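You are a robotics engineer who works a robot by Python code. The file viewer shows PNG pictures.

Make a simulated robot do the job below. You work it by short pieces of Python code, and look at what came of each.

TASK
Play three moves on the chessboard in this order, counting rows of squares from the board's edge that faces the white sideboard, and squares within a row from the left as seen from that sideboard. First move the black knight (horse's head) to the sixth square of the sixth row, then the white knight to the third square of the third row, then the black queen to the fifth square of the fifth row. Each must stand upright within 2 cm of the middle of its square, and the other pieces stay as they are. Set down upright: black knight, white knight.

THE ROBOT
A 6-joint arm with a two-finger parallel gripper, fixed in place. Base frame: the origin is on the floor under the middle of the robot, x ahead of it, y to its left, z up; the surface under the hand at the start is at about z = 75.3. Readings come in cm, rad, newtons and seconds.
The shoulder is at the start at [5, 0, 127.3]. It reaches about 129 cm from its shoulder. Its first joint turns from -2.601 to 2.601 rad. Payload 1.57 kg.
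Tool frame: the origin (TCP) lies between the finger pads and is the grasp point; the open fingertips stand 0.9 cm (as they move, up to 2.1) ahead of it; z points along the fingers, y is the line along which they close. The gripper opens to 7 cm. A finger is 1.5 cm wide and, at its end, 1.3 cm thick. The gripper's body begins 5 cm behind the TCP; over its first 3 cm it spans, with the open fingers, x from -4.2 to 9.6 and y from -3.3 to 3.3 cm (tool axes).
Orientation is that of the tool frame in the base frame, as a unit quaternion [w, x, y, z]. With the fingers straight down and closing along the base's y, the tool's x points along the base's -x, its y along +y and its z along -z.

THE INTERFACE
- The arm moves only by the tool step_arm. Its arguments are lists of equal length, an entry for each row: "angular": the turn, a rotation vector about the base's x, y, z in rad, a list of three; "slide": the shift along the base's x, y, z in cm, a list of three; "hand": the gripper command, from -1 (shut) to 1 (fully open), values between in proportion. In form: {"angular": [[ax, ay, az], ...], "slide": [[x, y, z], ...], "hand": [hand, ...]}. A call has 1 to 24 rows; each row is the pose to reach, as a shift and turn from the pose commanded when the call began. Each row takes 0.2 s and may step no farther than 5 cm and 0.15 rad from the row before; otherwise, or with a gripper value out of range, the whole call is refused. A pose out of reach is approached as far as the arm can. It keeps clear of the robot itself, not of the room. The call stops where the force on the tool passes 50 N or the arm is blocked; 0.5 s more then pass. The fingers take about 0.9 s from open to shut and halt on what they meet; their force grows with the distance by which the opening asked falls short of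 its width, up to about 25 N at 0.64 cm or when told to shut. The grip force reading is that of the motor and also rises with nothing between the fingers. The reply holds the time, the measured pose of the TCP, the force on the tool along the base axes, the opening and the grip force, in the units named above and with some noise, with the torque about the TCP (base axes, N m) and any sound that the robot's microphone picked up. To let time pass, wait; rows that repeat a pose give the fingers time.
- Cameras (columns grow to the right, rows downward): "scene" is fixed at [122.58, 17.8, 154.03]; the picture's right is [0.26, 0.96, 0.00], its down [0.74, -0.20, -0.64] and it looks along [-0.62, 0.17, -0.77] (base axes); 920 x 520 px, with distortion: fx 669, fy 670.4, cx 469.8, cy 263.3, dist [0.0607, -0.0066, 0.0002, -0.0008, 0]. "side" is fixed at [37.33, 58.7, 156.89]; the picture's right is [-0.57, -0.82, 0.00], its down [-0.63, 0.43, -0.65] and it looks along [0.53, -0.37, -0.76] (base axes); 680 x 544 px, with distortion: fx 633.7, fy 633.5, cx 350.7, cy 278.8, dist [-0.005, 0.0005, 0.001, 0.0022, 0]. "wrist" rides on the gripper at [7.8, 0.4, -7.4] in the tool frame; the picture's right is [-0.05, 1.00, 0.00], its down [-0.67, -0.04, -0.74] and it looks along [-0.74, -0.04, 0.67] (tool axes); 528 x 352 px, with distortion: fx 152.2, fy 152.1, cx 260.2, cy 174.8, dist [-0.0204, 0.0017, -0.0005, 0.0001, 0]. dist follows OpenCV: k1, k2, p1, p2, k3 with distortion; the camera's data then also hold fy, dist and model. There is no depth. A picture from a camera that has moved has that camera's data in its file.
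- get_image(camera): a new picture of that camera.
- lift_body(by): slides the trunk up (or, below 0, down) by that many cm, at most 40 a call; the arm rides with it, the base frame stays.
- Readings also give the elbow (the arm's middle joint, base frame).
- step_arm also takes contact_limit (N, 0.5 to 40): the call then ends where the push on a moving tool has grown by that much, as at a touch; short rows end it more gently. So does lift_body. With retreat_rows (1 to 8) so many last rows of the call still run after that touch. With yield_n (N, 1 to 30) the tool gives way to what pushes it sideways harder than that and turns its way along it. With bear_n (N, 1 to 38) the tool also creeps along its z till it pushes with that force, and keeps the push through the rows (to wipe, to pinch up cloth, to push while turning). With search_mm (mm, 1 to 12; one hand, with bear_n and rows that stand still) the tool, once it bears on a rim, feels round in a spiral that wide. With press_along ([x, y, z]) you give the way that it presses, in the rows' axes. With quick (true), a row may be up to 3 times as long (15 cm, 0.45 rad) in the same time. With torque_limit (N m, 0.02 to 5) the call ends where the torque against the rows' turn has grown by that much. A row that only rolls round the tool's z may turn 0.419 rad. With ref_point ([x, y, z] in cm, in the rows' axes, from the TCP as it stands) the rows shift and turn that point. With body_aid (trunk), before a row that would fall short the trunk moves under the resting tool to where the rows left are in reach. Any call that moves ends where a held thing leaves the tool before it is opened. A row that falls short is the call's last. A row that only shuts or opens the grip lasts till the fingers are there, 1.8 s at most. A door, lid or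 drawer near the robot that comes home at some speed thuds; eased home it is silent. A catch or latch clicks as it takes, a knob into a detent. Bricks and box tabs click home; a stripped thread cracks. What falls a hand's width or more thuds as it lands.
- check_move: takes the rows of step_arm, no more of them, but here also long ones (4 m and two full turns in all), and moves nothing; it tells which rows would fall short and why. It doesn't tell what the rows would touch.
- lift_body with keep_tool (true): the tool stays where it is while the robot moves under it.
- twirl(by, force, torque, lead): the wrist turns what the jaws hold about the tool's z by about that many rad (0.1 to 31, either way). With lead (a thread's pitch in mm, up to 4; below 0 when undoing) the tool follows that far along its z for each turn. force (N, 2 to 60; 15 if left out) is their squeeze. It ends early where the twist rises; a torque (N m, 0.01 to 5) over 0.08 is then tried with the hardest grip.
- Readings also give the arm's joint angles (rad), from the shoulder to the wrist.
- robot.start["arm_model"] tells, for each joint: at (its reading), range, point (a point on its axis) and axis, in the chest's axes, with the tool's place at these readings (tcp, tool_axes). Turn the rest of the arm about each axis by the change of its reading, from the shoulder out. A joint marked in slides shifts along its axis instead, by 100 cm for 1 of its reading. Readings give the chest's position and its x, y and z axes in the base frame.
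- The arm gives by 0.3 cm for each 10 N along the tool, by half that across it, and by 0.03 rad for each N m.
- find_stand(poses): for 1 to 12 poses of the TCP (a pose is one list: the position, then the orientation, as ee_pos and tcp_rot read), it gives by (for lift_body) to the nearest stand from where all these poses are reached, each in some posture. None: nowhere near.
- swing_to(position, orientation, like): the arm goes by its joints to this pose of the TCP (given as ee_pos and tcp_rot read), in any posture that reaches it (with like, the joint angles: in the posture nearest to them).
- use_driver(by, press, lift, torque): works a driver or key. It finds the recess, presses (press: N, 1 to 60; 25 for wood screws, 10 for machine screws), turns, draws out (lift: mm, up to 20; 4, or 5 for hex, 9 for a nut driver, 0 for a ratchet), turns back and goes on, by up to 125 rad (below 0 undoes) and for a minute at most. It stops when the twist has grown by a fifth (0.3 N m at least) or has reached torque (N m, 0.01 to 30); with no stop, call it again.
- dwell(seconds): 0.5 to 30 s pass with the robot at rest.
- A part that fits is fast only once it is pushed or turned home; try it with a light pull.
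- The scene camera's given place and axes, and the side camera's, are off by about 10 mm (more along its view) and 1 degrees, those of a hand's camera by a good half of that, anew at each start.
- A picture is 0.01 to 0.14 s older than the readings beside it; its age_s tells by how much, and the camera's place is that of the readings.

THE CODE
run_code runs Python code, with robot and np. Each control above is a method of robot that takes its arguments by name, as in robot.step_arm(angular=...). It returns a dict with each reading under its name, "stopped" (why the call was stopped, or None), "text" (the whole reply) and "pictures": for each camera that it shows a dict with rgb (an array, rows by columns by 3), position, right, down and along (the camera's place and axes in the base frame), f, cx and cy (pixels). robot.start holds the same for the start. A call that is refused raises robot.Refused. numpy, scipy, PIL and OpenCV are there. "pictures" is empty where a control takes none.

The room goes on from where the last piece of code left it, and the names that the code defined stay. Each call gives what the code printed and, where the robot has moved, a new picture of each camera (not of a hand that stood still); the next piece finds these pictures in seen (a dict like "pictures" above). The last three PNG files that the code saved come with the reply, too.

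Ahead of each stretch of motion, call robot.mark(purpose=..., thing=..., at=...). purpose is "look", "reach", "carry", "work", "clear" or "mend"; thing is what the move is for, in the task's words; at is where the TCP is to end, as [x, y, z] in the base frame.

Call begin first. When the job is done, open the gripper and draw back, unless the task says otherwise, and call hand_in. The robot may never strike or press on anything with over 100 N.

Request:
begin()

```text
The code runs in /workdir/runs/start0.
time: 0.0
ee_pos: [61.93, 4.97, 108.98]
tcp_rot: [0.0, 0.0, 1.0, -0.001]
contact_force: [0.6, -0.2, 0.1]
wrist_torque: [-0.03, 0.01, 0.02]
gripper_width: 6.97
grip_force: 0.0
joint angles: [-0.087, 0.0, 0.045, 0.045, 0.0, -1.571, 0.087]
elbow: [51.78, 4.26, 127.36]
trunk travel left (down, up): [-76.8, 20.2]
chest position: [0.0, -0.07, 127.56]
chest axes: [[1.0, 0.0, -0.0001], [0.0, 1.0, 0.0], [0.0001, 0.0, 1.0]]
at 0 s; pictures: scene, wrist, side
```

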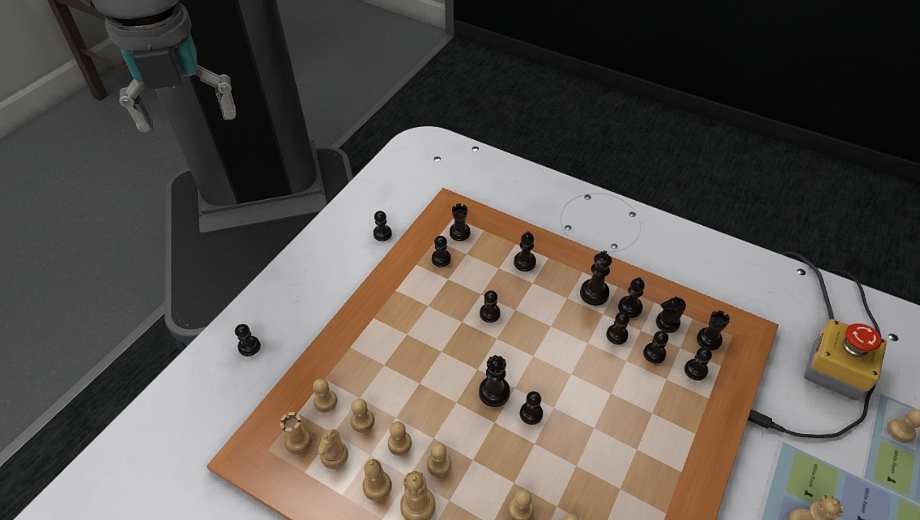

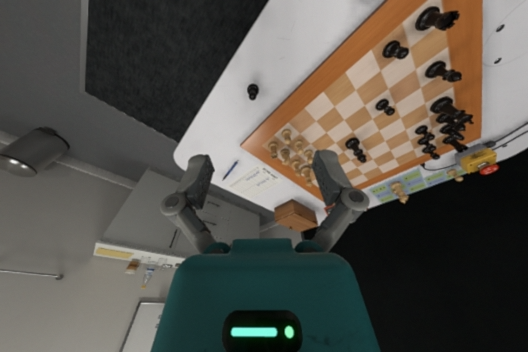

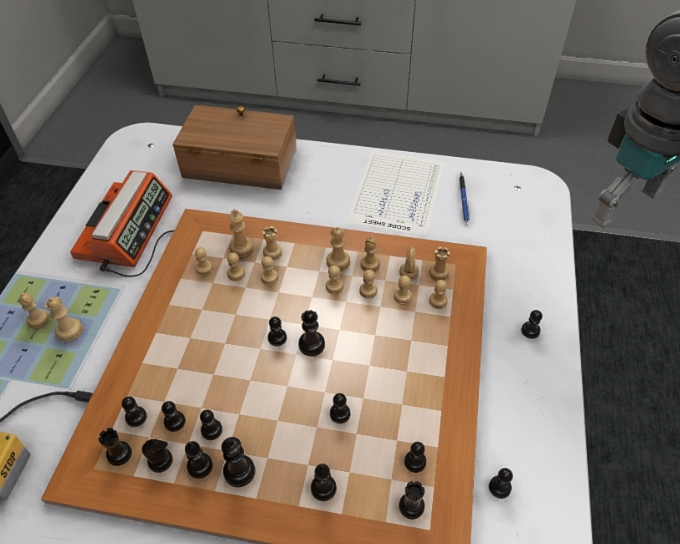

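```python
import cv2, os, json
from PIL import Image
S=robot.start
print({k:v for k,v in S.items() if k not in('pictures',)})
for k,p in S['pictures'].items():
    print(k,{a:b for a,b in p.items() if a!='rgb'}, p['rgb'].shape)
    Image.fromarray(p['rgb']).save(f'{k}0.png')
def crop(p,x0,y0,x1,y1,s,name):
    rgb=p['rgb'] if isinstance(p,dict) else p
    im=cv2.resize(rgb[y0:y1,x0:x1],None,fx=s,fy=s,interpolation=cv2.INTER_CUBIC)
    Image.fromarray(im).save(name)
crop(S['pictures']['side'],30,180,530,544,3,'a.png')
crop(S['pictures']['scene'],190,170,800,520,3,'b.png')
print(os.listdir('.'))
```

```text
{'stopped': None, 'text': 'time: 0.0\nee_pos: [61.93, 4.97, 108.98]\ntcp_rot: [0.0, 0.0, 1.0, -0.001]\ncontact_force: [0.6, -0.2, 0.1]\nwrist_torque: [-0.03, 0.01, 0.02]\ngripper_width: 6.97\ngrip_force: 0.0\njoint angles: [-0.087, 0.0, 0.045, 0.045, 0.0, -1.571, 0.087]\nelbow: [51.78, 4.26, 127.36]\ntrunk travel left (down, up): [-76.8, 20.2]\nchest position: [0.0, -0.07, 127.56]\nchest axes: [[1.0, 0.0, -0.0001], [0.0, 1.0, 0.0], [0.0001, 0.0, 1.0]]', 'time': 0.0, 'ee_pos': [61.93, 4.97, 108.98], 'tcp_rot': [0.0, 0.0, 1.0, -0.001], 'contact_force': [0.6, -0.2, 0.1], 'wrist_torque': [-0.03, 0.01, 0.02], 'gripper_width': 6.97, 'grip_force': 0.0, 'joint angles': [-0.087, 0.0, 0.045, 0.045, 0.0, -1.571, 0.087], 'elbow': [51.78, 4.26, 127.36], 'trunk travel left (down, up)': [-76.8, 20.2], 'chest position': [0.0, -0.07, 127.56], 'chest axes': [[1.0, 0.0, -0.0001], [0.0, 1.0, 0.0], [0.0001, 0.0, 1.0]], 'arm_model': {'at': [-0.08779, 0.00017, 0.04625, 0.04468, 0.0, -1.5708, 0.08779], 'range': [[-2.56563, 2.56563], [0.0, 0.0], [0.0, 0.31416], [0.0, 0.31416], [-2.86234, 2.86234], [-2.00713, 2.00713], [-3.00197, 3.00197]], 'point': [[4.99, 0.0, -11.28], [4.99, 0.0, -0.28], [45.46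, 3.56, -0.28], [51.91, 4.13, -0.28], [51.91, 4.13, -0.28], [61.87, 5.01, -0.28], [61.87, 5.01, -6.78]], 'axis': [[0.0001, 0.0, -1.0], [0.0, 0.0, 0.0], [0.9962, 0.0877, 0.0001], [0.9962, 0.0877, 0.0001], [0.9962, 0.0877, 0.0001], [0.0877, -0.9961, 0.0], [0.0, 0.0, -1.0]], 'slides': [False, False, True, True, False, False, False], 'tcp': [61.87, 5.01, -18.89], 'tool_axes': [[-1.0, 0.0, 0.0], [0.0, 1.0, 0.0], [0.0, 0.0, -1.0]]}}
scene {'position': array([122.58,  17.8 , 154.03]), 'right': array([0.2639, 0.9646, 0.    ]), 'down': array([ 0.7426, -0.2031, -0.6382]), 'along': array([-0.6156,  0.1684, -0.7698]), 'f': 669.0, 'cx': 469.8, 'cy': 263.3, 'fy': 670.4, 'dist': array([ 0.0607, -0.0066,  0.0002, -0.0008,  0.    ]), 'model': 'radial', 'age_s': 0.037} (520, 920, 3)
wrist {'position': array([ 54.11,   5.39, 116.29]), 'right': array([ 5.410e-02,  9.986e-01, -6.000e-04]), 'down': array([ 0.6658, -0.0356,  0.7452]), 'along': array([ 0.7441, -0.0408, -0.6669]), 'f': 152.2, 'cx': 260.2, 'cy': 174.8, 'fy': 152.1, 'dist': array([-0.0204,  0.0017, -0.0005,  0.0001,  0.    ]), 'model': 'radial', 'age_s': 0.037} (352, 528, 3)
side {'position': array([ 37.33,  58.7 , 156.89]), 'right': array([-0.5687, -0.8225,  0.    ]), 'down': array([-0.6267,  0.4334, -0.6476]), 'along': array([ 0.5327, -0.3683, -0.762 ]), 'f': 633.7, 'cx': 350.7, 'cy': 278.8, 'fy': 633.5, 'dist': array([-0.005 ,  0.0005,  0.001 ,  0.0022,  0.    ]), 'model': 'radial', 'age_s': 0.026} (544, 680, 3)
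['now.json', '.link', '.new', 'a.png', '.mark', 'side0.png', 'wrist0.png', '.shown', 'scene0.png', 'printed.txt', 'pics', 'b.png']
at 0 s; pictures: side0.png, a.png, b.png
```

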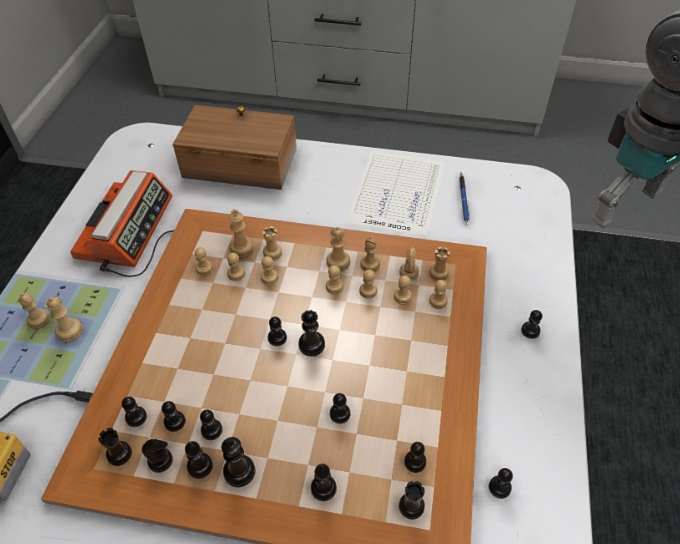

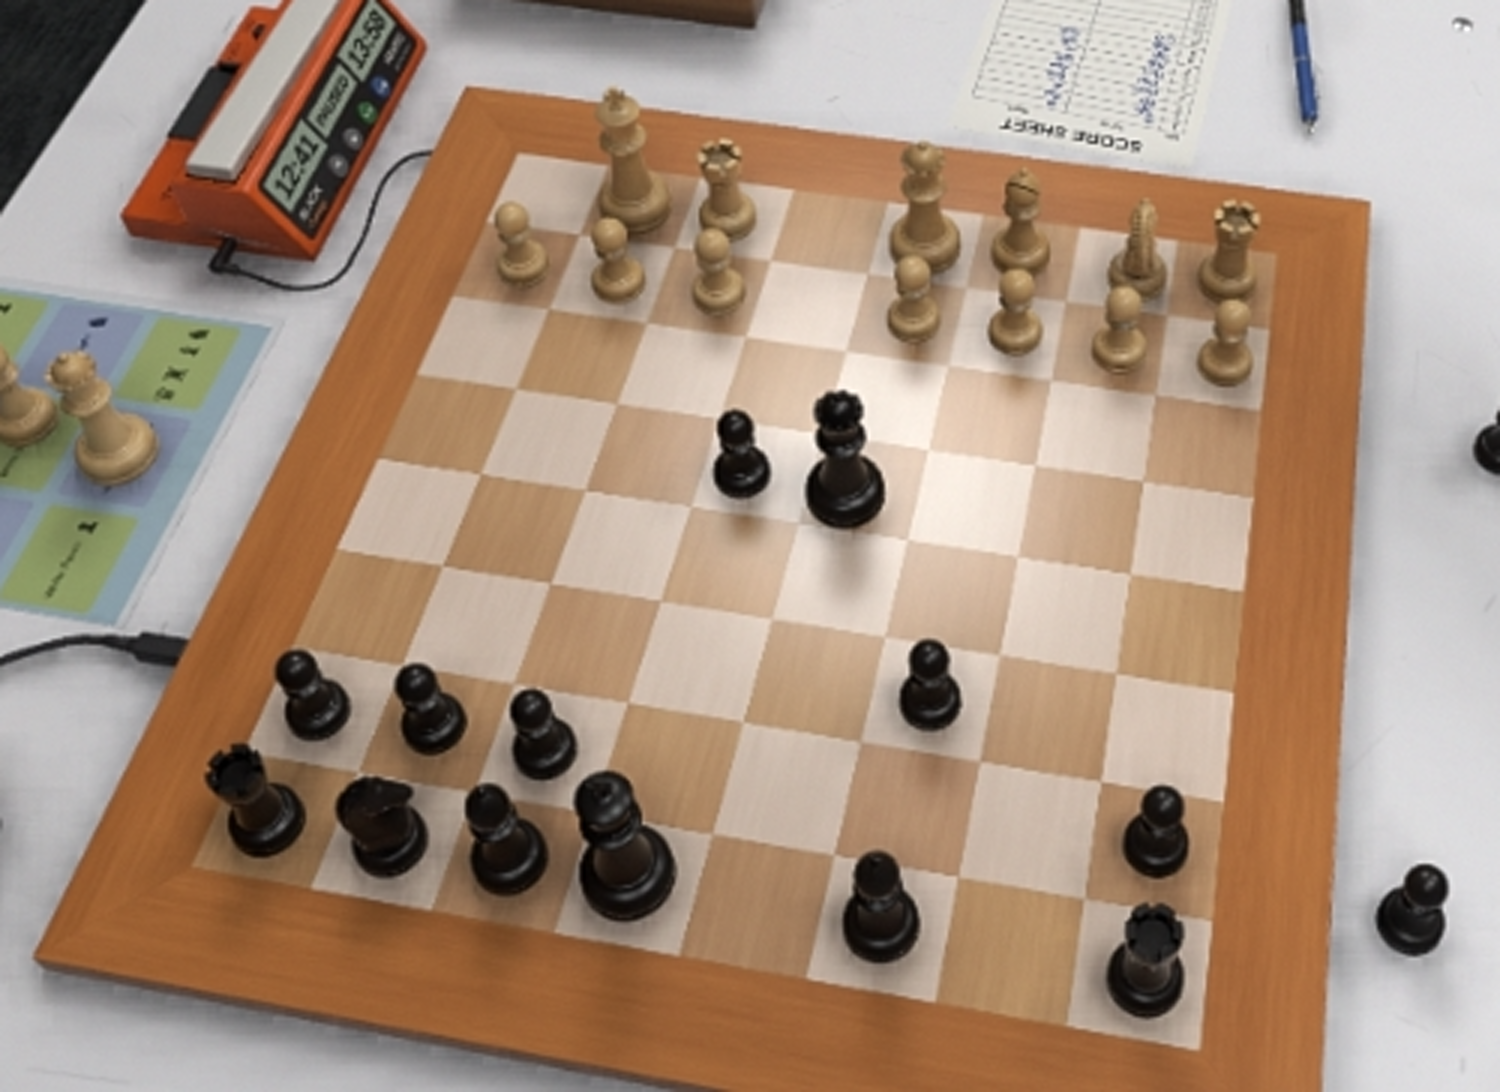

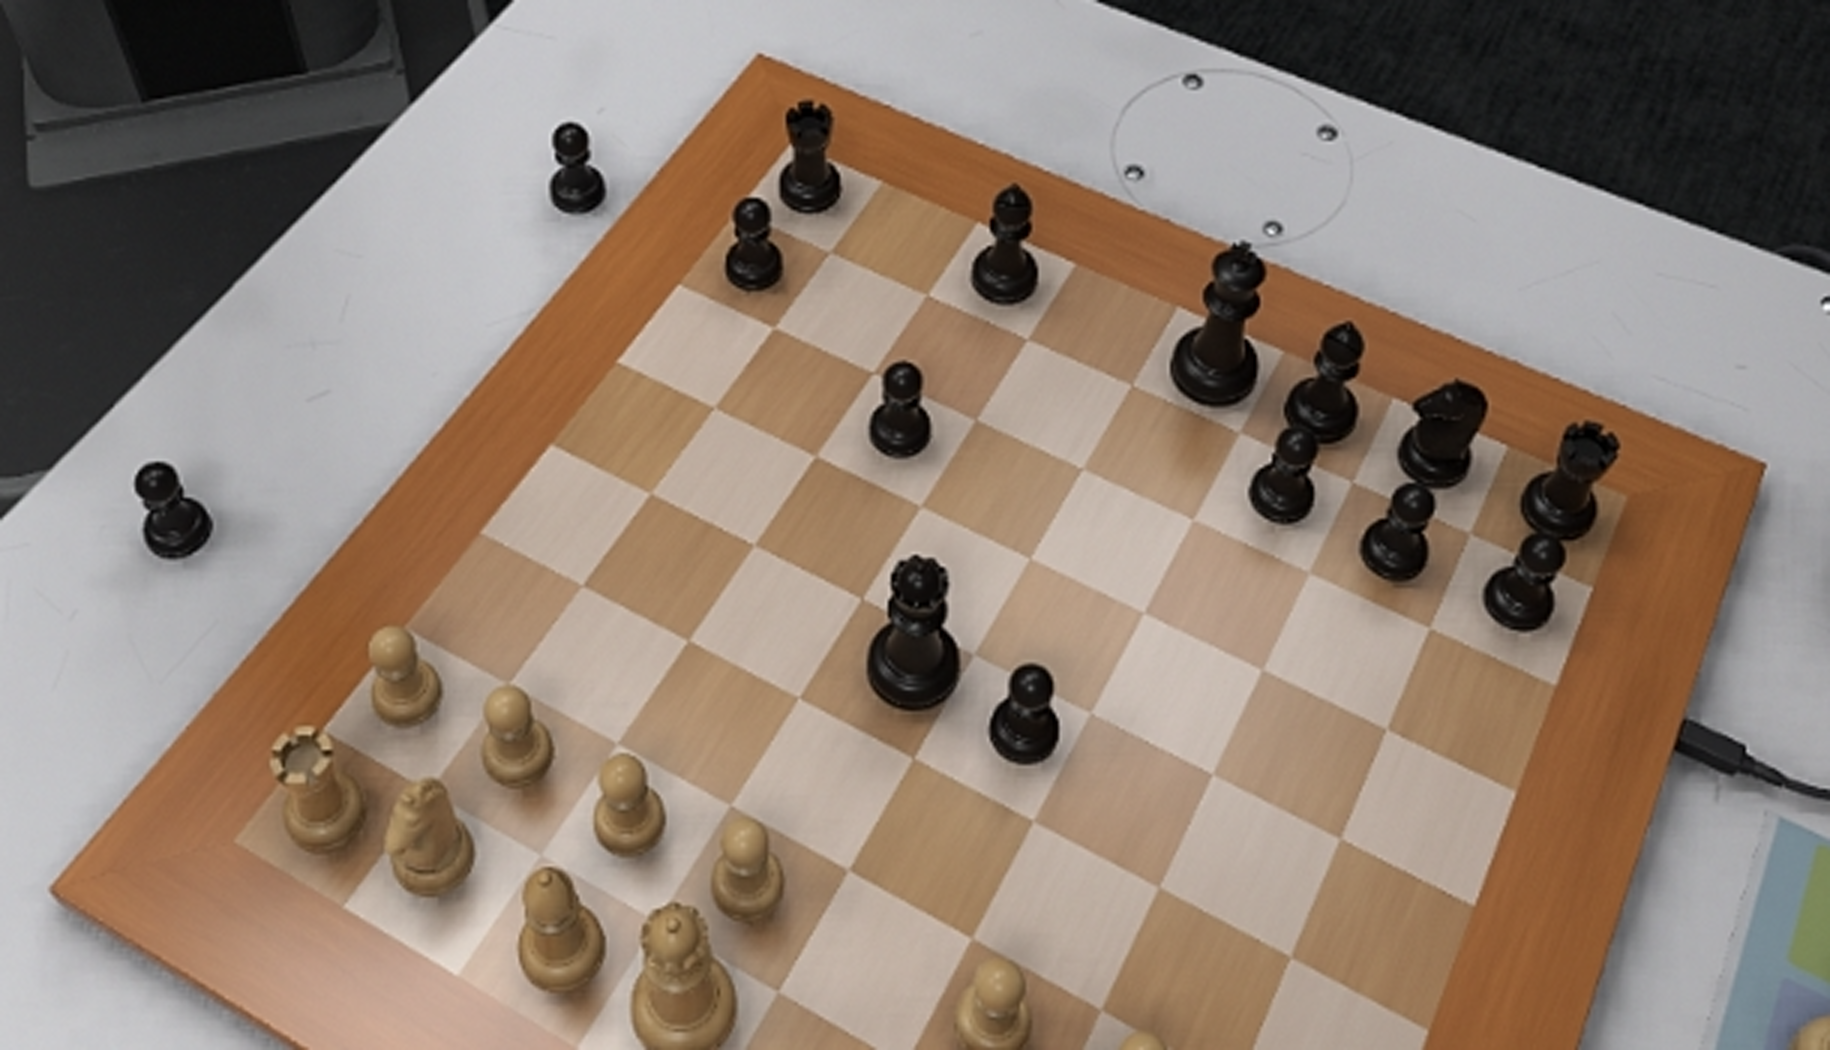

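```python
P0=S['pictures']
def Kd(p): return np.array([[p['f'],0,p['cx']],[0,p['fy'],p['cy']],[0,0,1.]]), np.array(p['dist'],float)
def Rcam(p):
    R=np.array([p['right'],p['down'],p['along']],float)
    u,_,v=np.linalg.svd(R); return u@v
def proj(p,X,R=None,C=None):
    K,d=Kd(p); R=Rcam(p) if R is None else R; C=np.array(p['position']) if C is None else C
    X=np.atleast_2d(np.array(X,float))
    return cv2.projectPoints((X-C)@R.T,np.zeros(3),np.zeros(3),K,d)[0].reshape(-1,2)
def ray(p,uv,R=None):
    K,d=Kd(p); R=Rcam(p) if R is None else R
    n=cv2.undistortPoints(np.array(uv,float).reshape(-1,1,2),K,d).reshape(-1,2)
    r=np.c_[n,np.ones(len(n))]@R
    return r/np.linalg.norm(r,axis=1)[:,None]
def onz(p,uv,z,R=None,C=None):
    C=np.array(p['position']) if C is None else C
    r=ray(p,uv,R); return C+r*((z-C[2])/r[:,2])[:,None]
sd=np.array([[455.7,264.7],[203,231],[94.7,468],[429.7,530]])-0.33
for z in (75.3,77):
    print(onz(P0['side'],sd,z))
    print(onz(P0['scene'],np.array([[268.7,450.7],[732,335],[453.3,216.7]])-.33,z))
crop(P0['wrist'],220,0,528,230,5,'c.png')
```

```text
[[ 86.80601385   2.58525021  75.3       ]
 [119.02061725  34.79878097  75.3       ]
 [ 86.56235129  66.82096128  75.3       ]
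 [ 54.507542    34.77373432  75.3       ]]
[[81.87514428  3.23891586 75.3       ]
 [81.68093329 66.82340948 75.3       ]
 [49.38559291 34.99357599 75.3       ]]
[[ 85.77513723   3.75445078  77.        ]
 [117.3185208   35.29678407  77.        ]
 [ 85.53655159  66.65175385  77.        ]
 [ 54.14963268  35.27225928  77.        ]]
[[82.7540755   3.55333023 77.        ]
 [82.56405807 65.76485751 77.        ]
 [50.96606404 34.62231879 77.        ]]
at 0 s; pictures: c.png
```

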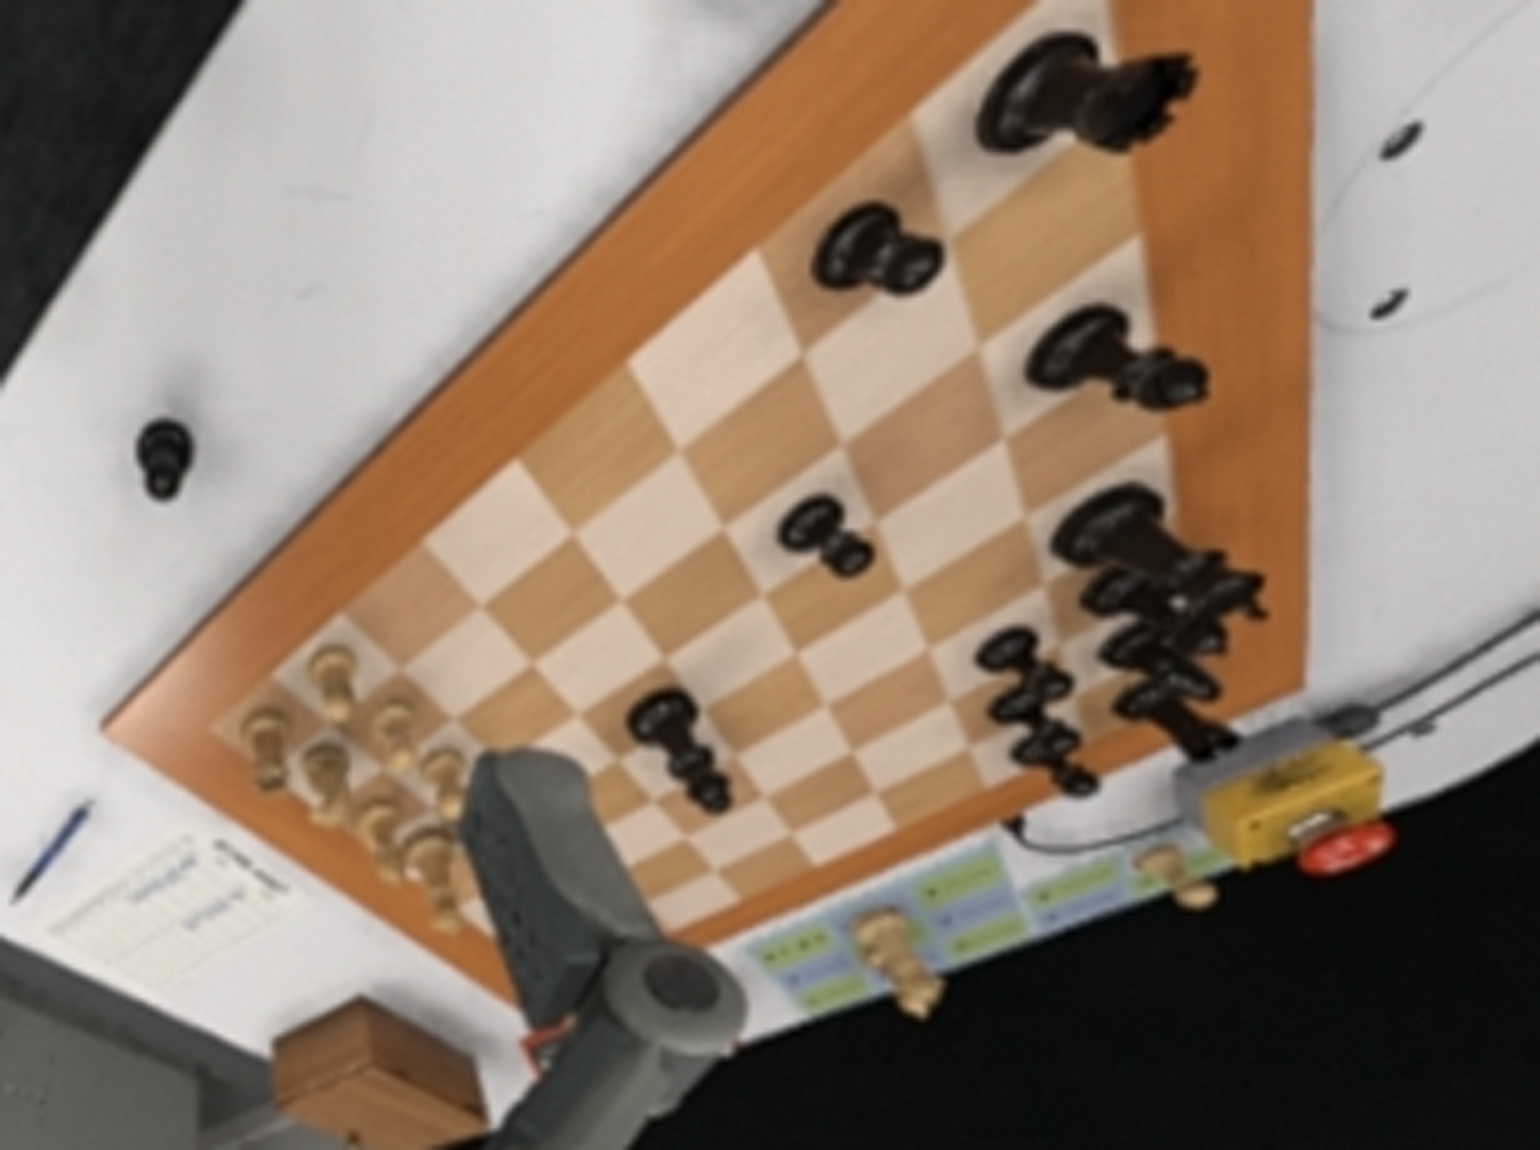

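```python
from scipy.optimize import least_squares
from scipy.spatial.transform import Rotation as Rot
from scipy import ndimage as ndi
def und(p,uv):
    K,d=Kd(p); return cv2.undistortPoints(np.array(uv,float).reshape(-1,1,2),K,d).reshape(-1,2)
def dis(p,n):
    K,d=Kd(p); return cv2.projectPoints(np.c_[n,np.ones(len(n))],np.zeros(3),np.zeros(3),K,d)[0].reshape(-1,2)
def Hmap(p,H,ij):
    return dis(p,cv2.perspectiveTransform(np.array(ij,float).reshape(-1,1,2),H).reshape(-1,2))
def corners(p,ij,uv,win=4,thr=0.6,it=3):
    H,_=cv2.findHomography(np.array(ij,float),und(p,uv))
    g=p['rgb'][...,2].astype(np.float32)
    G=np.array([(i,j) for i in range(1,8) for j in range(1,8)],float)
    for k in range(it):
        q=Hmap(p,H,G)
        ok=(q[:,0]>win+3)&(q[:,1]>win+3)&(q[:,0]<g.shape[1]-win-3)&(q[:,1]<g.shape[0]-win-3)
        Gk=G[ok]; q=q[ok]
        c=cv2.cornerSubPix(g,q.astype(np.float32).reshape(-1,1,2).copy(),(win,win),(-1,-1),(3,50,0.001)).reshape(-1,2).astype(float)
        # symmetric test
        good=[]
        for cc,gg in zip(c,Gk):
            pt=cv2.getRectSubPix(g,(2*win+1,2*win+1),tuple(cc))
            s=np.std(pt-pt[::-1,::-1])/(np.std(pt)+1e-6)
            good.append(s<0.55 and np.std(pt)>4 and pt.min()>0.35*pt.max())
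        good=np.array(good)&(np.linalg.norm(c-q,axis=1)<(4 if k==0 else 1.5))
        H,m=cv2.findHomography(Gk[good],und(p,c[good]),cv2.RANSAC,1.0/p['f'])
        e=np.linalg.norm(Hmap(p,H,Gk)-c,axis=1)
        good&=e<thr
    print(good.sum(),'corners rms',np.sqrt((e[good]**2).mean()))
    return Gk[good],c[good],H
Gs,cs,Hs=corners(P0['side'],[(0,0),(8,0),(8,8),(0,8)],sd)
sc=np.array([(236,842),(1626,495),(682,286),(1290,958),(918,507)])/3+[190,170]-.33
Gc,cc,Hc=corners(P0['scene'],[(0,0),(8,8),(0,6),(7,3),(3,5)],sc)
wr=np.array([(916,115),(757,250),(519,460),(1005,440),(930,651),(210,728)])/5+[220,0]-.4
Gw,cw,Hw=corners(P0['wrist'],[(0,7),(0,6),(0,4),(3,7),(5,6),(0,0)],wr,win=3)
def overlay(p,pts,box,s,name,pts2=None):
    x0,y0,x1,y1=box
    im=cv2.resize(p['rgb'][y0:y1,x0:x1],None,fx=s,fy=s,interpolation=cv2.INTER_CUBIC).copy()
    for P,col in ((pts,(255,0,0)),(pts2,(0,255,0))):
        if P is None: continue
        for u in P:
            if np.all(np.abs(u)<5000): cv2.circle(im,tuple(int(round(v)) for v in ((u-[x0,y0]+.5)*s-.5)),2,col,-1)
    Image.fromarray(im).save(name)
GA=np.array([(i,j) for i in range(9) for j in range(9)],float)
overlay(P0['side'],Hmap(P0['side'],Hs,GA),(30,180,530,544),2,'a.png',cs)
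overlay(P0['scene'],Hmap(P0['scene'],Hc,GA),(190,170,800,520),2,'b.png',cc)
overlay(P0['wrist'],Hmap(P0['wrist'],Hw,GA),(220,0,528,230),3,'c.png',cw)
```

```text
32 corners rms 0.16571244232263943
36 corners rms 0.12445955709053569
28 corners rms 0.12270381378098504
at 0 s; pictures: a.png, b.png, c.png
```

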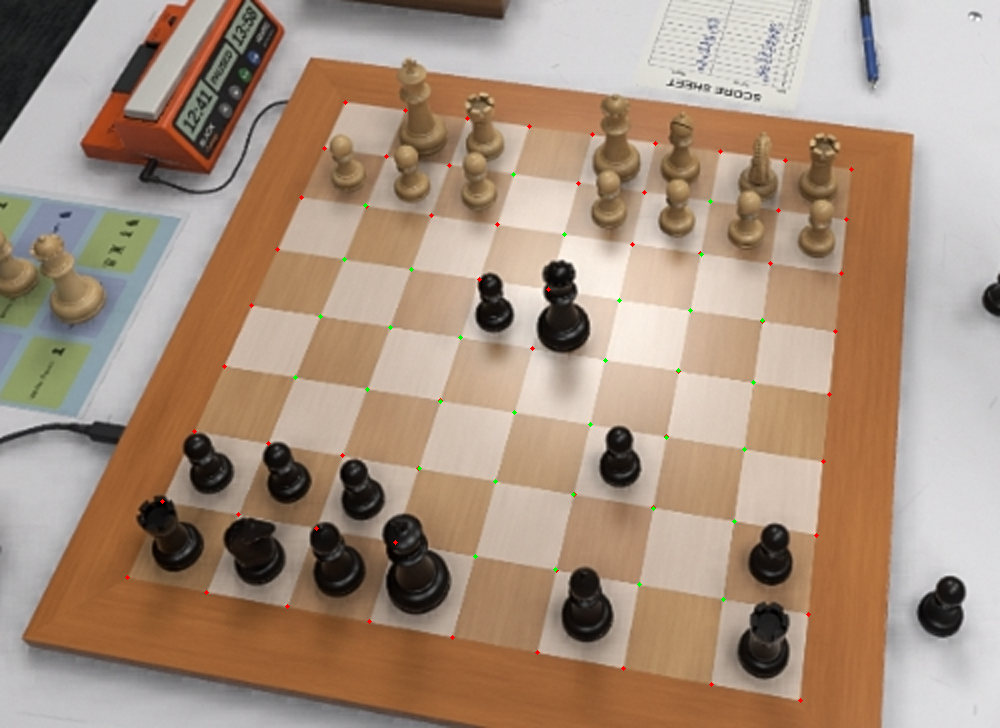

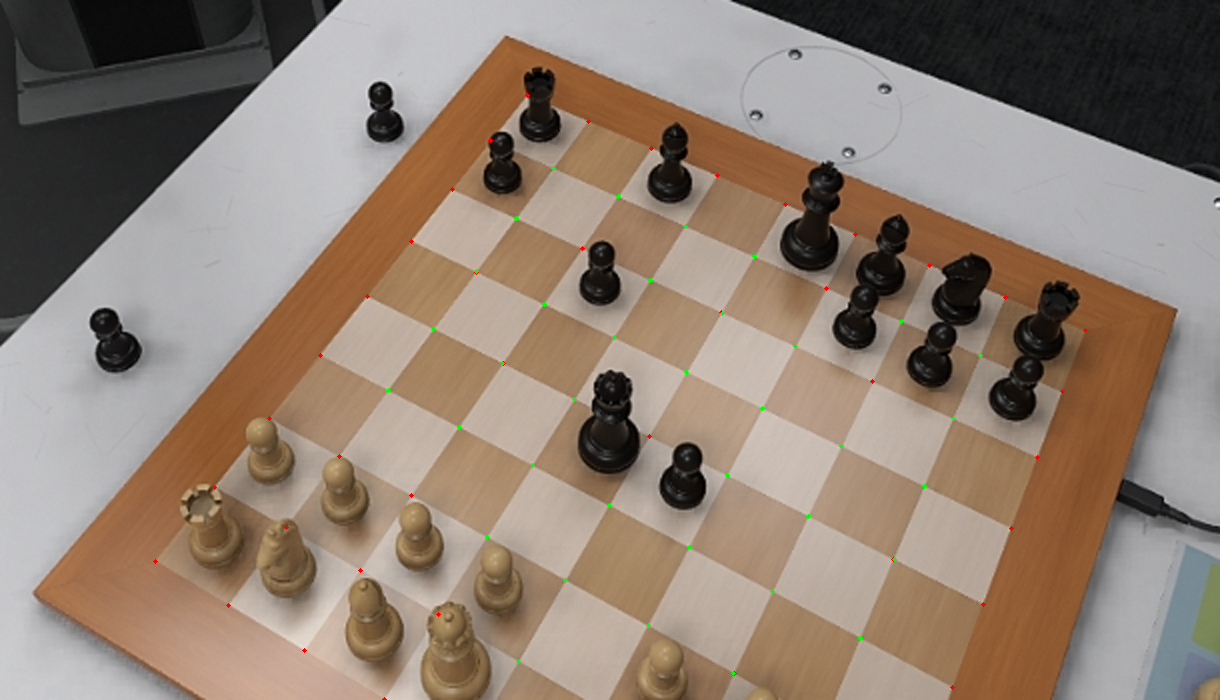

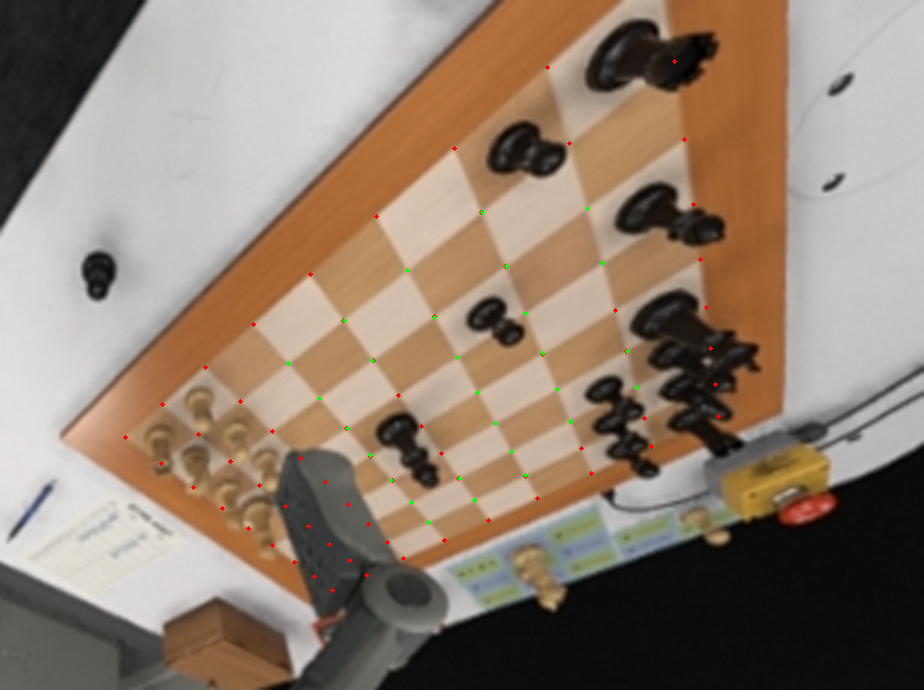

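```python
def Rtool(r):
    w,x,y,z=r['tcp_rot']; return Rot.from_quat([x,y,z,w]).as_matrix()
def B2W(b,ij,h=0):
    ij=np.atleast_2d(np.array(ij,float))-4
    c,s=np.cos(b[3]),np.sin(b[3])
    return np.c_[b[0]+b[4]*(c*ij[:,0]-s*ij[:,1]), b[1]+b[4]*(s*ij[:,0]+c*ij[:,1]), np.full(len(ij),b[2]+h)]
def corr(p,e):
    R=Rcam(p)
    return Rot.from_rotvec(e[:3]).as_matrix()@R, np.array(p['position'])+e[3:]@R
idx={'side':5,'scene':11,'wrist':17}
obs=[('side',P0['side'],Gs,cs),('scene',P0['scene'],Gc,cc),('wrist',P0['wrist'],Gw,cw)]
def res(x):
    out=[]
    for n,p,G,c in obs:
        R,C=corr(p,x[idx[n]:idx[n]+6])
        out.append(((proj(p,B2W(x,G),R,C)-c)/0.15).ravel())
    for n,k in (('side',1),('scene',1),('wrist',.55)):
        e=x[idx[n]:idx[n]+6]
        out.append(e/(k*np.array([.012,.012,.012,.7,.7,1.2])))
    return np.concatenate(out)
x0=np.r_[84,35,77,np.pi/4,5.5,np.zeros(18)]
r=least_squares(res,x0,x_scale='jac'); X=r.x
np.set_printoptions(precision=3,suppress=True,linewidth=150)
print(X[:5],np.sqrt(np.diag(np.linalg.inv(r.jac.T@r.jac)))[:5]); print(X[5:].reshape(3,6)); print(r.cost)
crop(P0['scene'],90,0,270,150,6,'a.png')
crop(P0['side'],570,60,680,240,6,'b.png')
crop(P0['wrist'],130,120,400,280,5,'c.png')
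```

```text
[84.206 35.274 77.453  0.783  5.483] [0.44  0.381 0.578 0.005 0.058]
[[ 0.006 -0.005 -0.004  0.309  0.221  0.413]
 [ 0.007 -0.011  0.     0.023  0.284 -0.396]
 [ 0.009 -0.003  0.001  0.08   0.059 -0.244]]
45.17684350394958
at 0 s; pictures: a.png, b.png, c.png
```

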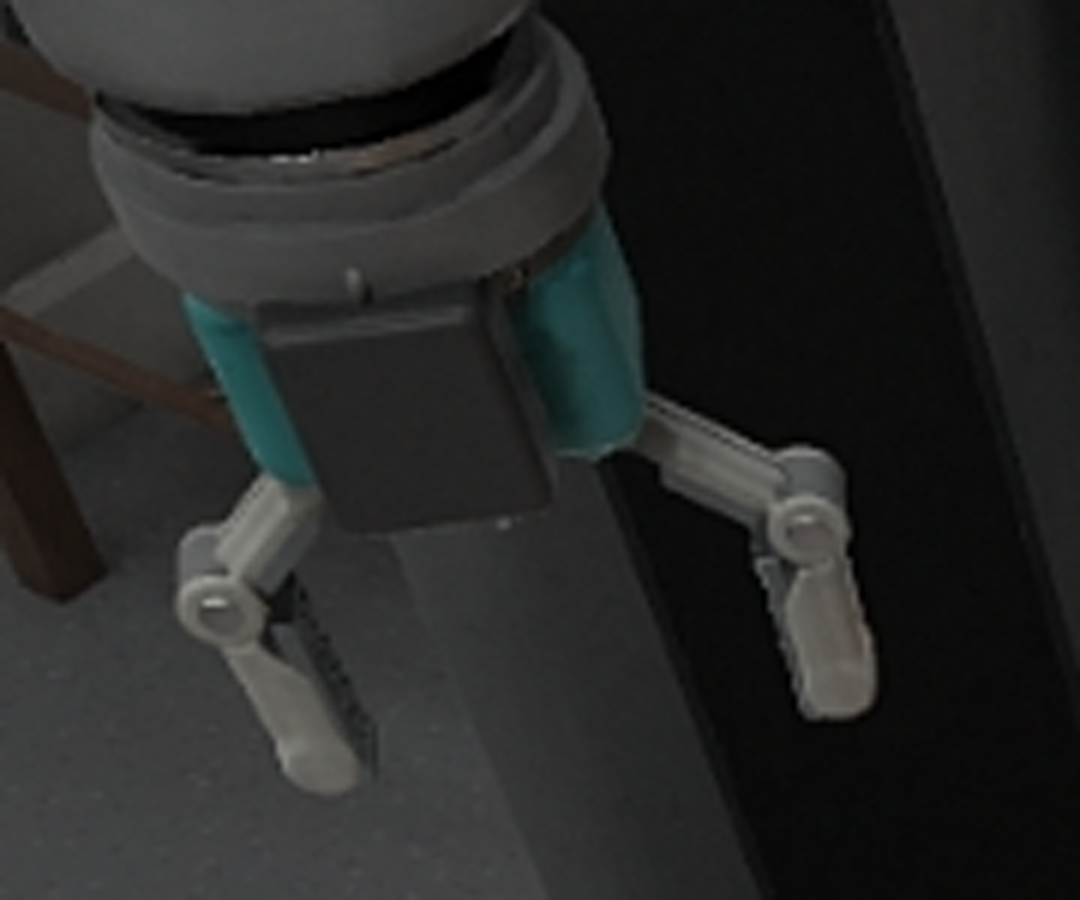

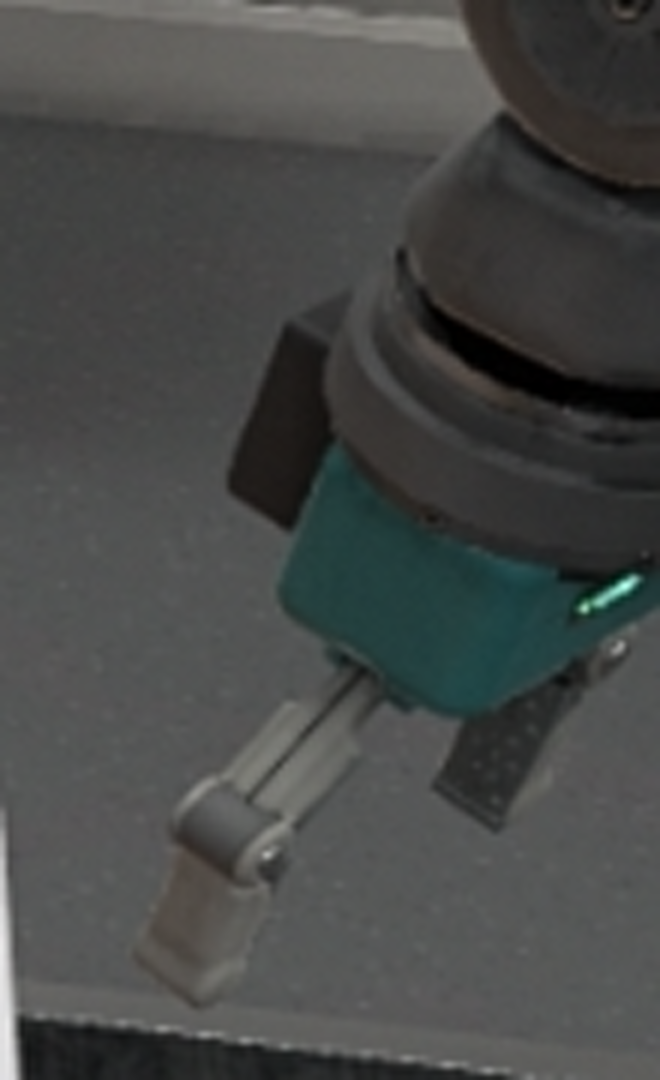

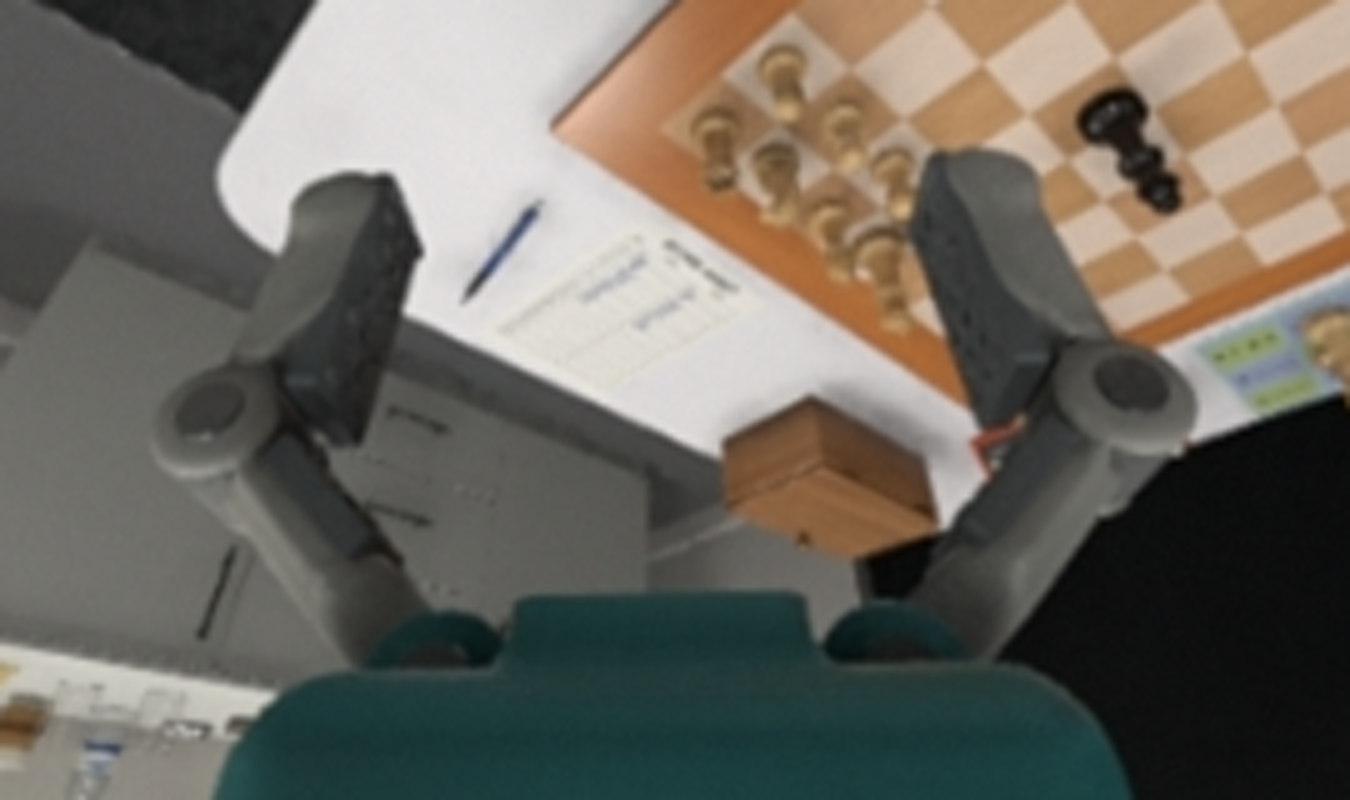

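```python
def avg(cam,n=6):
    ps=[robot.get_image(camera=cam) for _ in range(n)]
    p=dict(ps[-1]['pictures'][cam]); p['rgb']=np.mean([q['pictures'][cam]['rgb'] for q in ps],0).round().astype(np.uint8)
    for k in ('position','right','down','along'): p[k]=np.mean([q['pictures'][cam][k] for q in ps],0)
    p['reads']=[{k:v for k,v in q.items() if k!='pictures'} for q in ps]
    return p
A0={c:avg(c) for c in ('scene','side','wrist')}
print(A0['wrist']['reads'][0]); print(A0['wrist']['position'])
def CP(n,p): return corr(p,X[idx[n]:idx[n]+6])
def tile(n,p,W,half=32,s=8,gam=0.55):
    u=proj(p,W,*CP(n,p))[0]; x0,y0=int(u[0])-half,int(u[1])-half
    pad=np.pad(p['rgb'],((200,200),(200,200),(0,0)))
    im=pad[y0+200:y0+200+2*half,x0+200:x0+200+2*half]
    im=(255*(im/255.)**gam).astype(np.uint8)
    print(n,'origin',x0,y0)
    return cv2.resize(im,None,fx=s,fy=s,interpolation=cv2.INTER_CUBIC),(x0,y0)
for nm,ij,h,g in (('a.png',(6.5,7.5),3,.5),('b.png',(1.5,.5),3,1),('c.png',(3.5,3.5),4,.5)):
    Image.fromarray(np.hstack([tile(n,A0[n],B2W(X,ij,h),32,11,g)[0] for n in ('scene','side')])).save(nm)
```

```text
{'stopped': None, 'text': 'taken', 'taken': ''}
[ 54.11   5.39 116.29]
scene origin 639 279
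side origin 123 417
scene origin 301 420
side origin 373 225
scene origin 454 347
side origin 284 293
at 0 s; pictures: a.png, b.png, c.png
```

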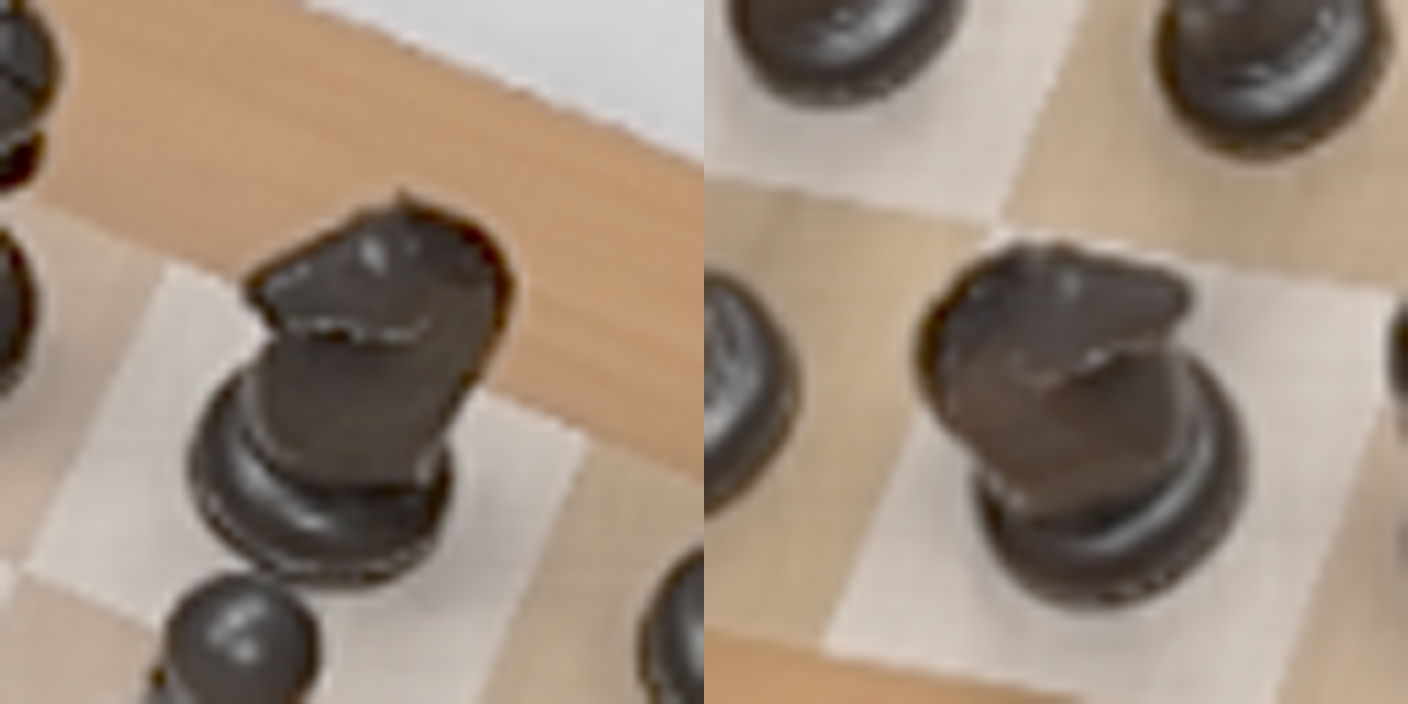

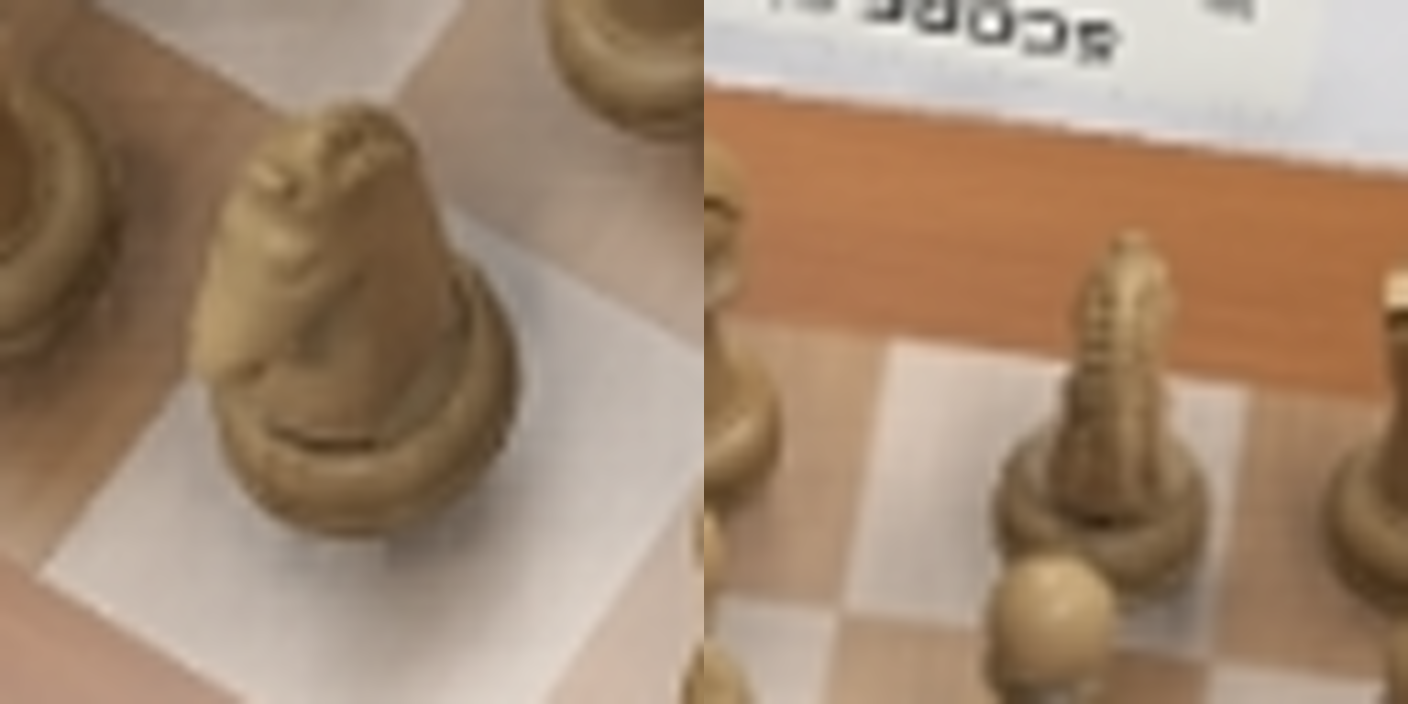

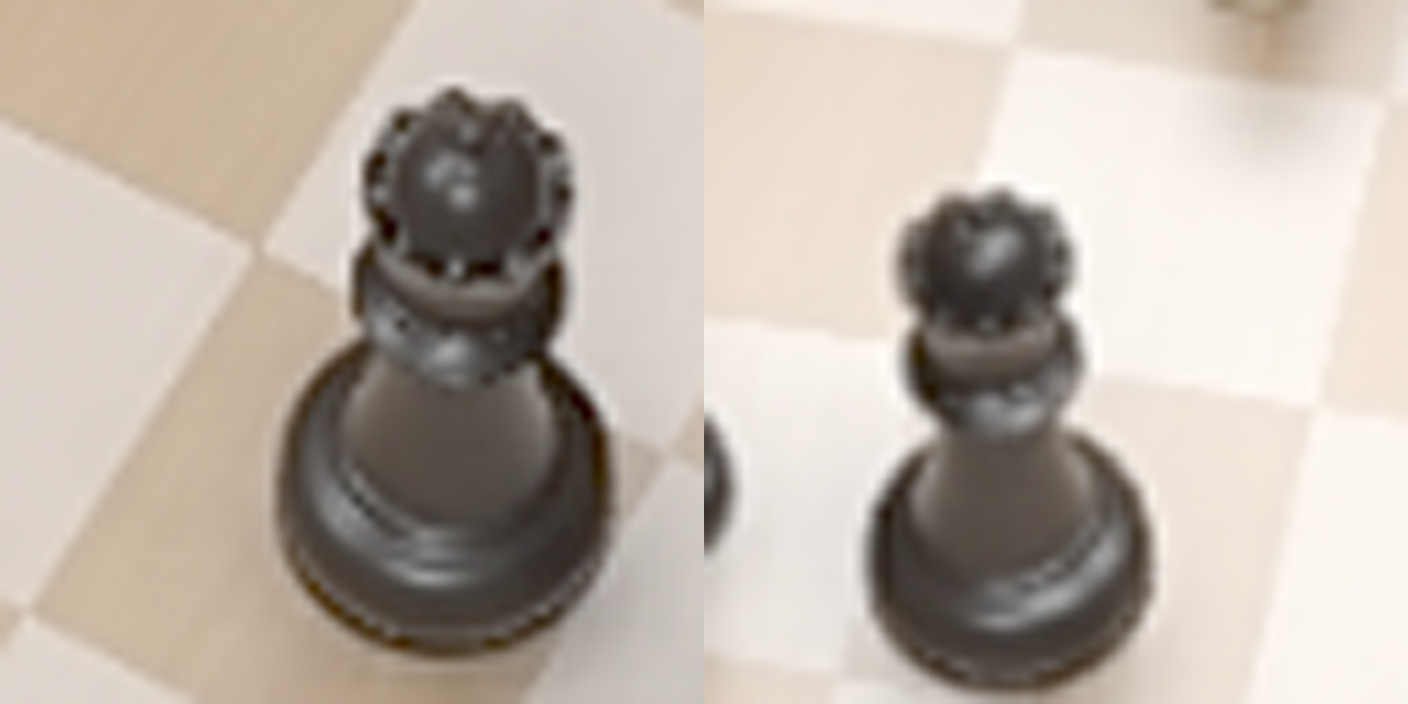

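```python
def tri(lst):
    A=np.zeros((3,3));b=np.zeros(3);rs=[]
    for n,p,uv in lst:
        R,C=CP(n,p); d=ray(p,uv,R)[0]; M=np.eye(3)-np.outer(d,d); A+=M;b+=M@C; rs.append((M,C))
    W=np.linalg.solve(A,b); return W,max(np.linalg.norm(M@(W-C)) for M,C in rs)
def W2B(W):
    W=np.atleast_2d(W); c,s=np.cos(X[3]),np.sin(X[3]); d=W-X[:3]
    return np.c_[(c*d[:,0]+s*d[:,1])/X[4]+4,(-s*d[:,0]+c*d[:,1])/X[4]+4,d[:,2]]
def tp(uv,o,s=11): return (np.array(uv)+.5)/s-.5+o
F={'bk nose':((248,288),(486,295),0),'bk top':((400,205),(331,255),0),'bk base':((322,465),(408,470),0),'bk back':((515,285),(212,350),0),
'wk top':((335,135),(426,240),1),'wk base':((367,385),(398,505),1),
'q ball':((470,130),(281,215),2),'q crown':((467,185),(281,260),2),'q collar':((459,295),(289,362),2),'q base':((443,487),(307,555),2)}
O=[((639,279),(123,417)),((301,420),(373,225)),((454,347),(284,293))]
for k,(a,b,i) in F.items():
    W,e=tri([('scene',A0['scene'],tp(a,O[i][0])),('side',A0['side'],tp(b,O[i][1]))]); print(k,W,W2B(W),round(e,2))
F2={'bK':((1243,248),(600,790)),'bB f8':((1346,325),(483,792)),'bR h8':((1590,445),(236,770)),'bP g7':((1412,500),(414,682)),'bP f7':((1297,445),(530,708)),'bP h7':((1542,555),(296,668)),
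'wR a1':((301,752),(1237,215)),'wB c1':((546,877),(1024,173)),'wQ':((673,925),(924,146)),'wP b2':((507,708),(1124,303)),'wP c2':((623,776),(1016,285)),'bP e4':((1031,685),(735,426))}
for k,(a,b) in F2.items():
    W,e=tri([('scene',A0['scene'],tp(a,(190,170),3)),('side',A0['side'],tp(b,(30,180),3))]); print(k,W,W2B(W),round(e,2))
for h in (3.5,4,4.5): print(W2B(onz(A0['scene'],tp((215,365),O[1][0]),X[2]+h,*CP('scene',A0['scene']))))
# gripper joints
for k,a,b in (('+y tip',(815,715),(165,975)),('-y tip',(375,765),(465,810))):
    print(k,tri([('scene',A0['scene'],tp(a,(90,0),6)),('side',A0['side'],tp(b,(570,60),6))]))
```

```text
bk nose [79.673 57.029 81.61 ] [[6.213 7.395 4.157]] 0.01
bk top [80.11  58.311 83.414] [[6.434 7.505 5.961]] 0.03
bk base [80.213 58.669 77.971] [[6.494 7.538 0.518]] 0.02
bk back [80.667 59.916 81.954] [[6.713 7.64  4.501]] 0.05
wk top [87.06  12.125 83.919] [[1.391 0.64  6.466]] 0.25
wk base [87.104 11.796 78.001] [[1.354 0.592 0.548]] 0.04
q ball [84.125 32.526 85.725] [[3.636 3.655 8.272]] 0.01
q crown [84.195 32.526 84.696] [[3.645 3.646 7.243]] 0.0
q collar [84.232 32.513 82.416] [[3.648 3.64  4.963]] 0.0
q base [84.193 32.505 77.998] [[3.642 3.644 0.545]] 0.01
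bK [72.737 50.962 86.372] [[4.536 7.503 8.919]] 0.02
bB f8 [76.472 54.673 84.216] [[5.496 7.502 6.763]] 0.0
bR h8 [84.184 62.725 82.674] [[7.529 7.551 5.221]] 0.05
bP g7 [84.267 54.718 81.705] [[6.509 6.505 4.252]] 0.04
bP f7 [80.291 51.143 81.614] [[5.535 6.555 4.161]] 0.01
bP h7 [88.053 58.765 81.521] [[7.519 6.541 4.068]] 0.02
wR a1 [84.051  7.99  82.99 ] [[0.47  0.493 5.537]] 0.01
wB c1 [91.971 16.06  84.199] [[2.532 0.517 6.746]] 0.03
wQ [95.475 20.014 85.595] [[3.493 0.578 8.142]] 0.04
wP b2 [83.585 15.751 81.579] [[1.408 1.556 4.126]] 0.02
wP c2 [87.684 19.592 81.645] [[2.432 1.525 4.192]] 0.0
bP e4 [88.228 36.088 81.653] [[4.625 3.588 4.2  ]] 0.01
[[1.297 0.337 3.5  ]]
[[1.335 0.312 4.   ]]
[[1.372 0.288 4.5  ]]
+y tip (array([ 61.626,   8.843, 108.381]), np.float64(0.155174132735071))
-y tip (array([ 61.254,   1.498, 108.62 ]), np.float64(0.07078774625644946))
at 0 s; pictures: none, as the robot has not moved
```

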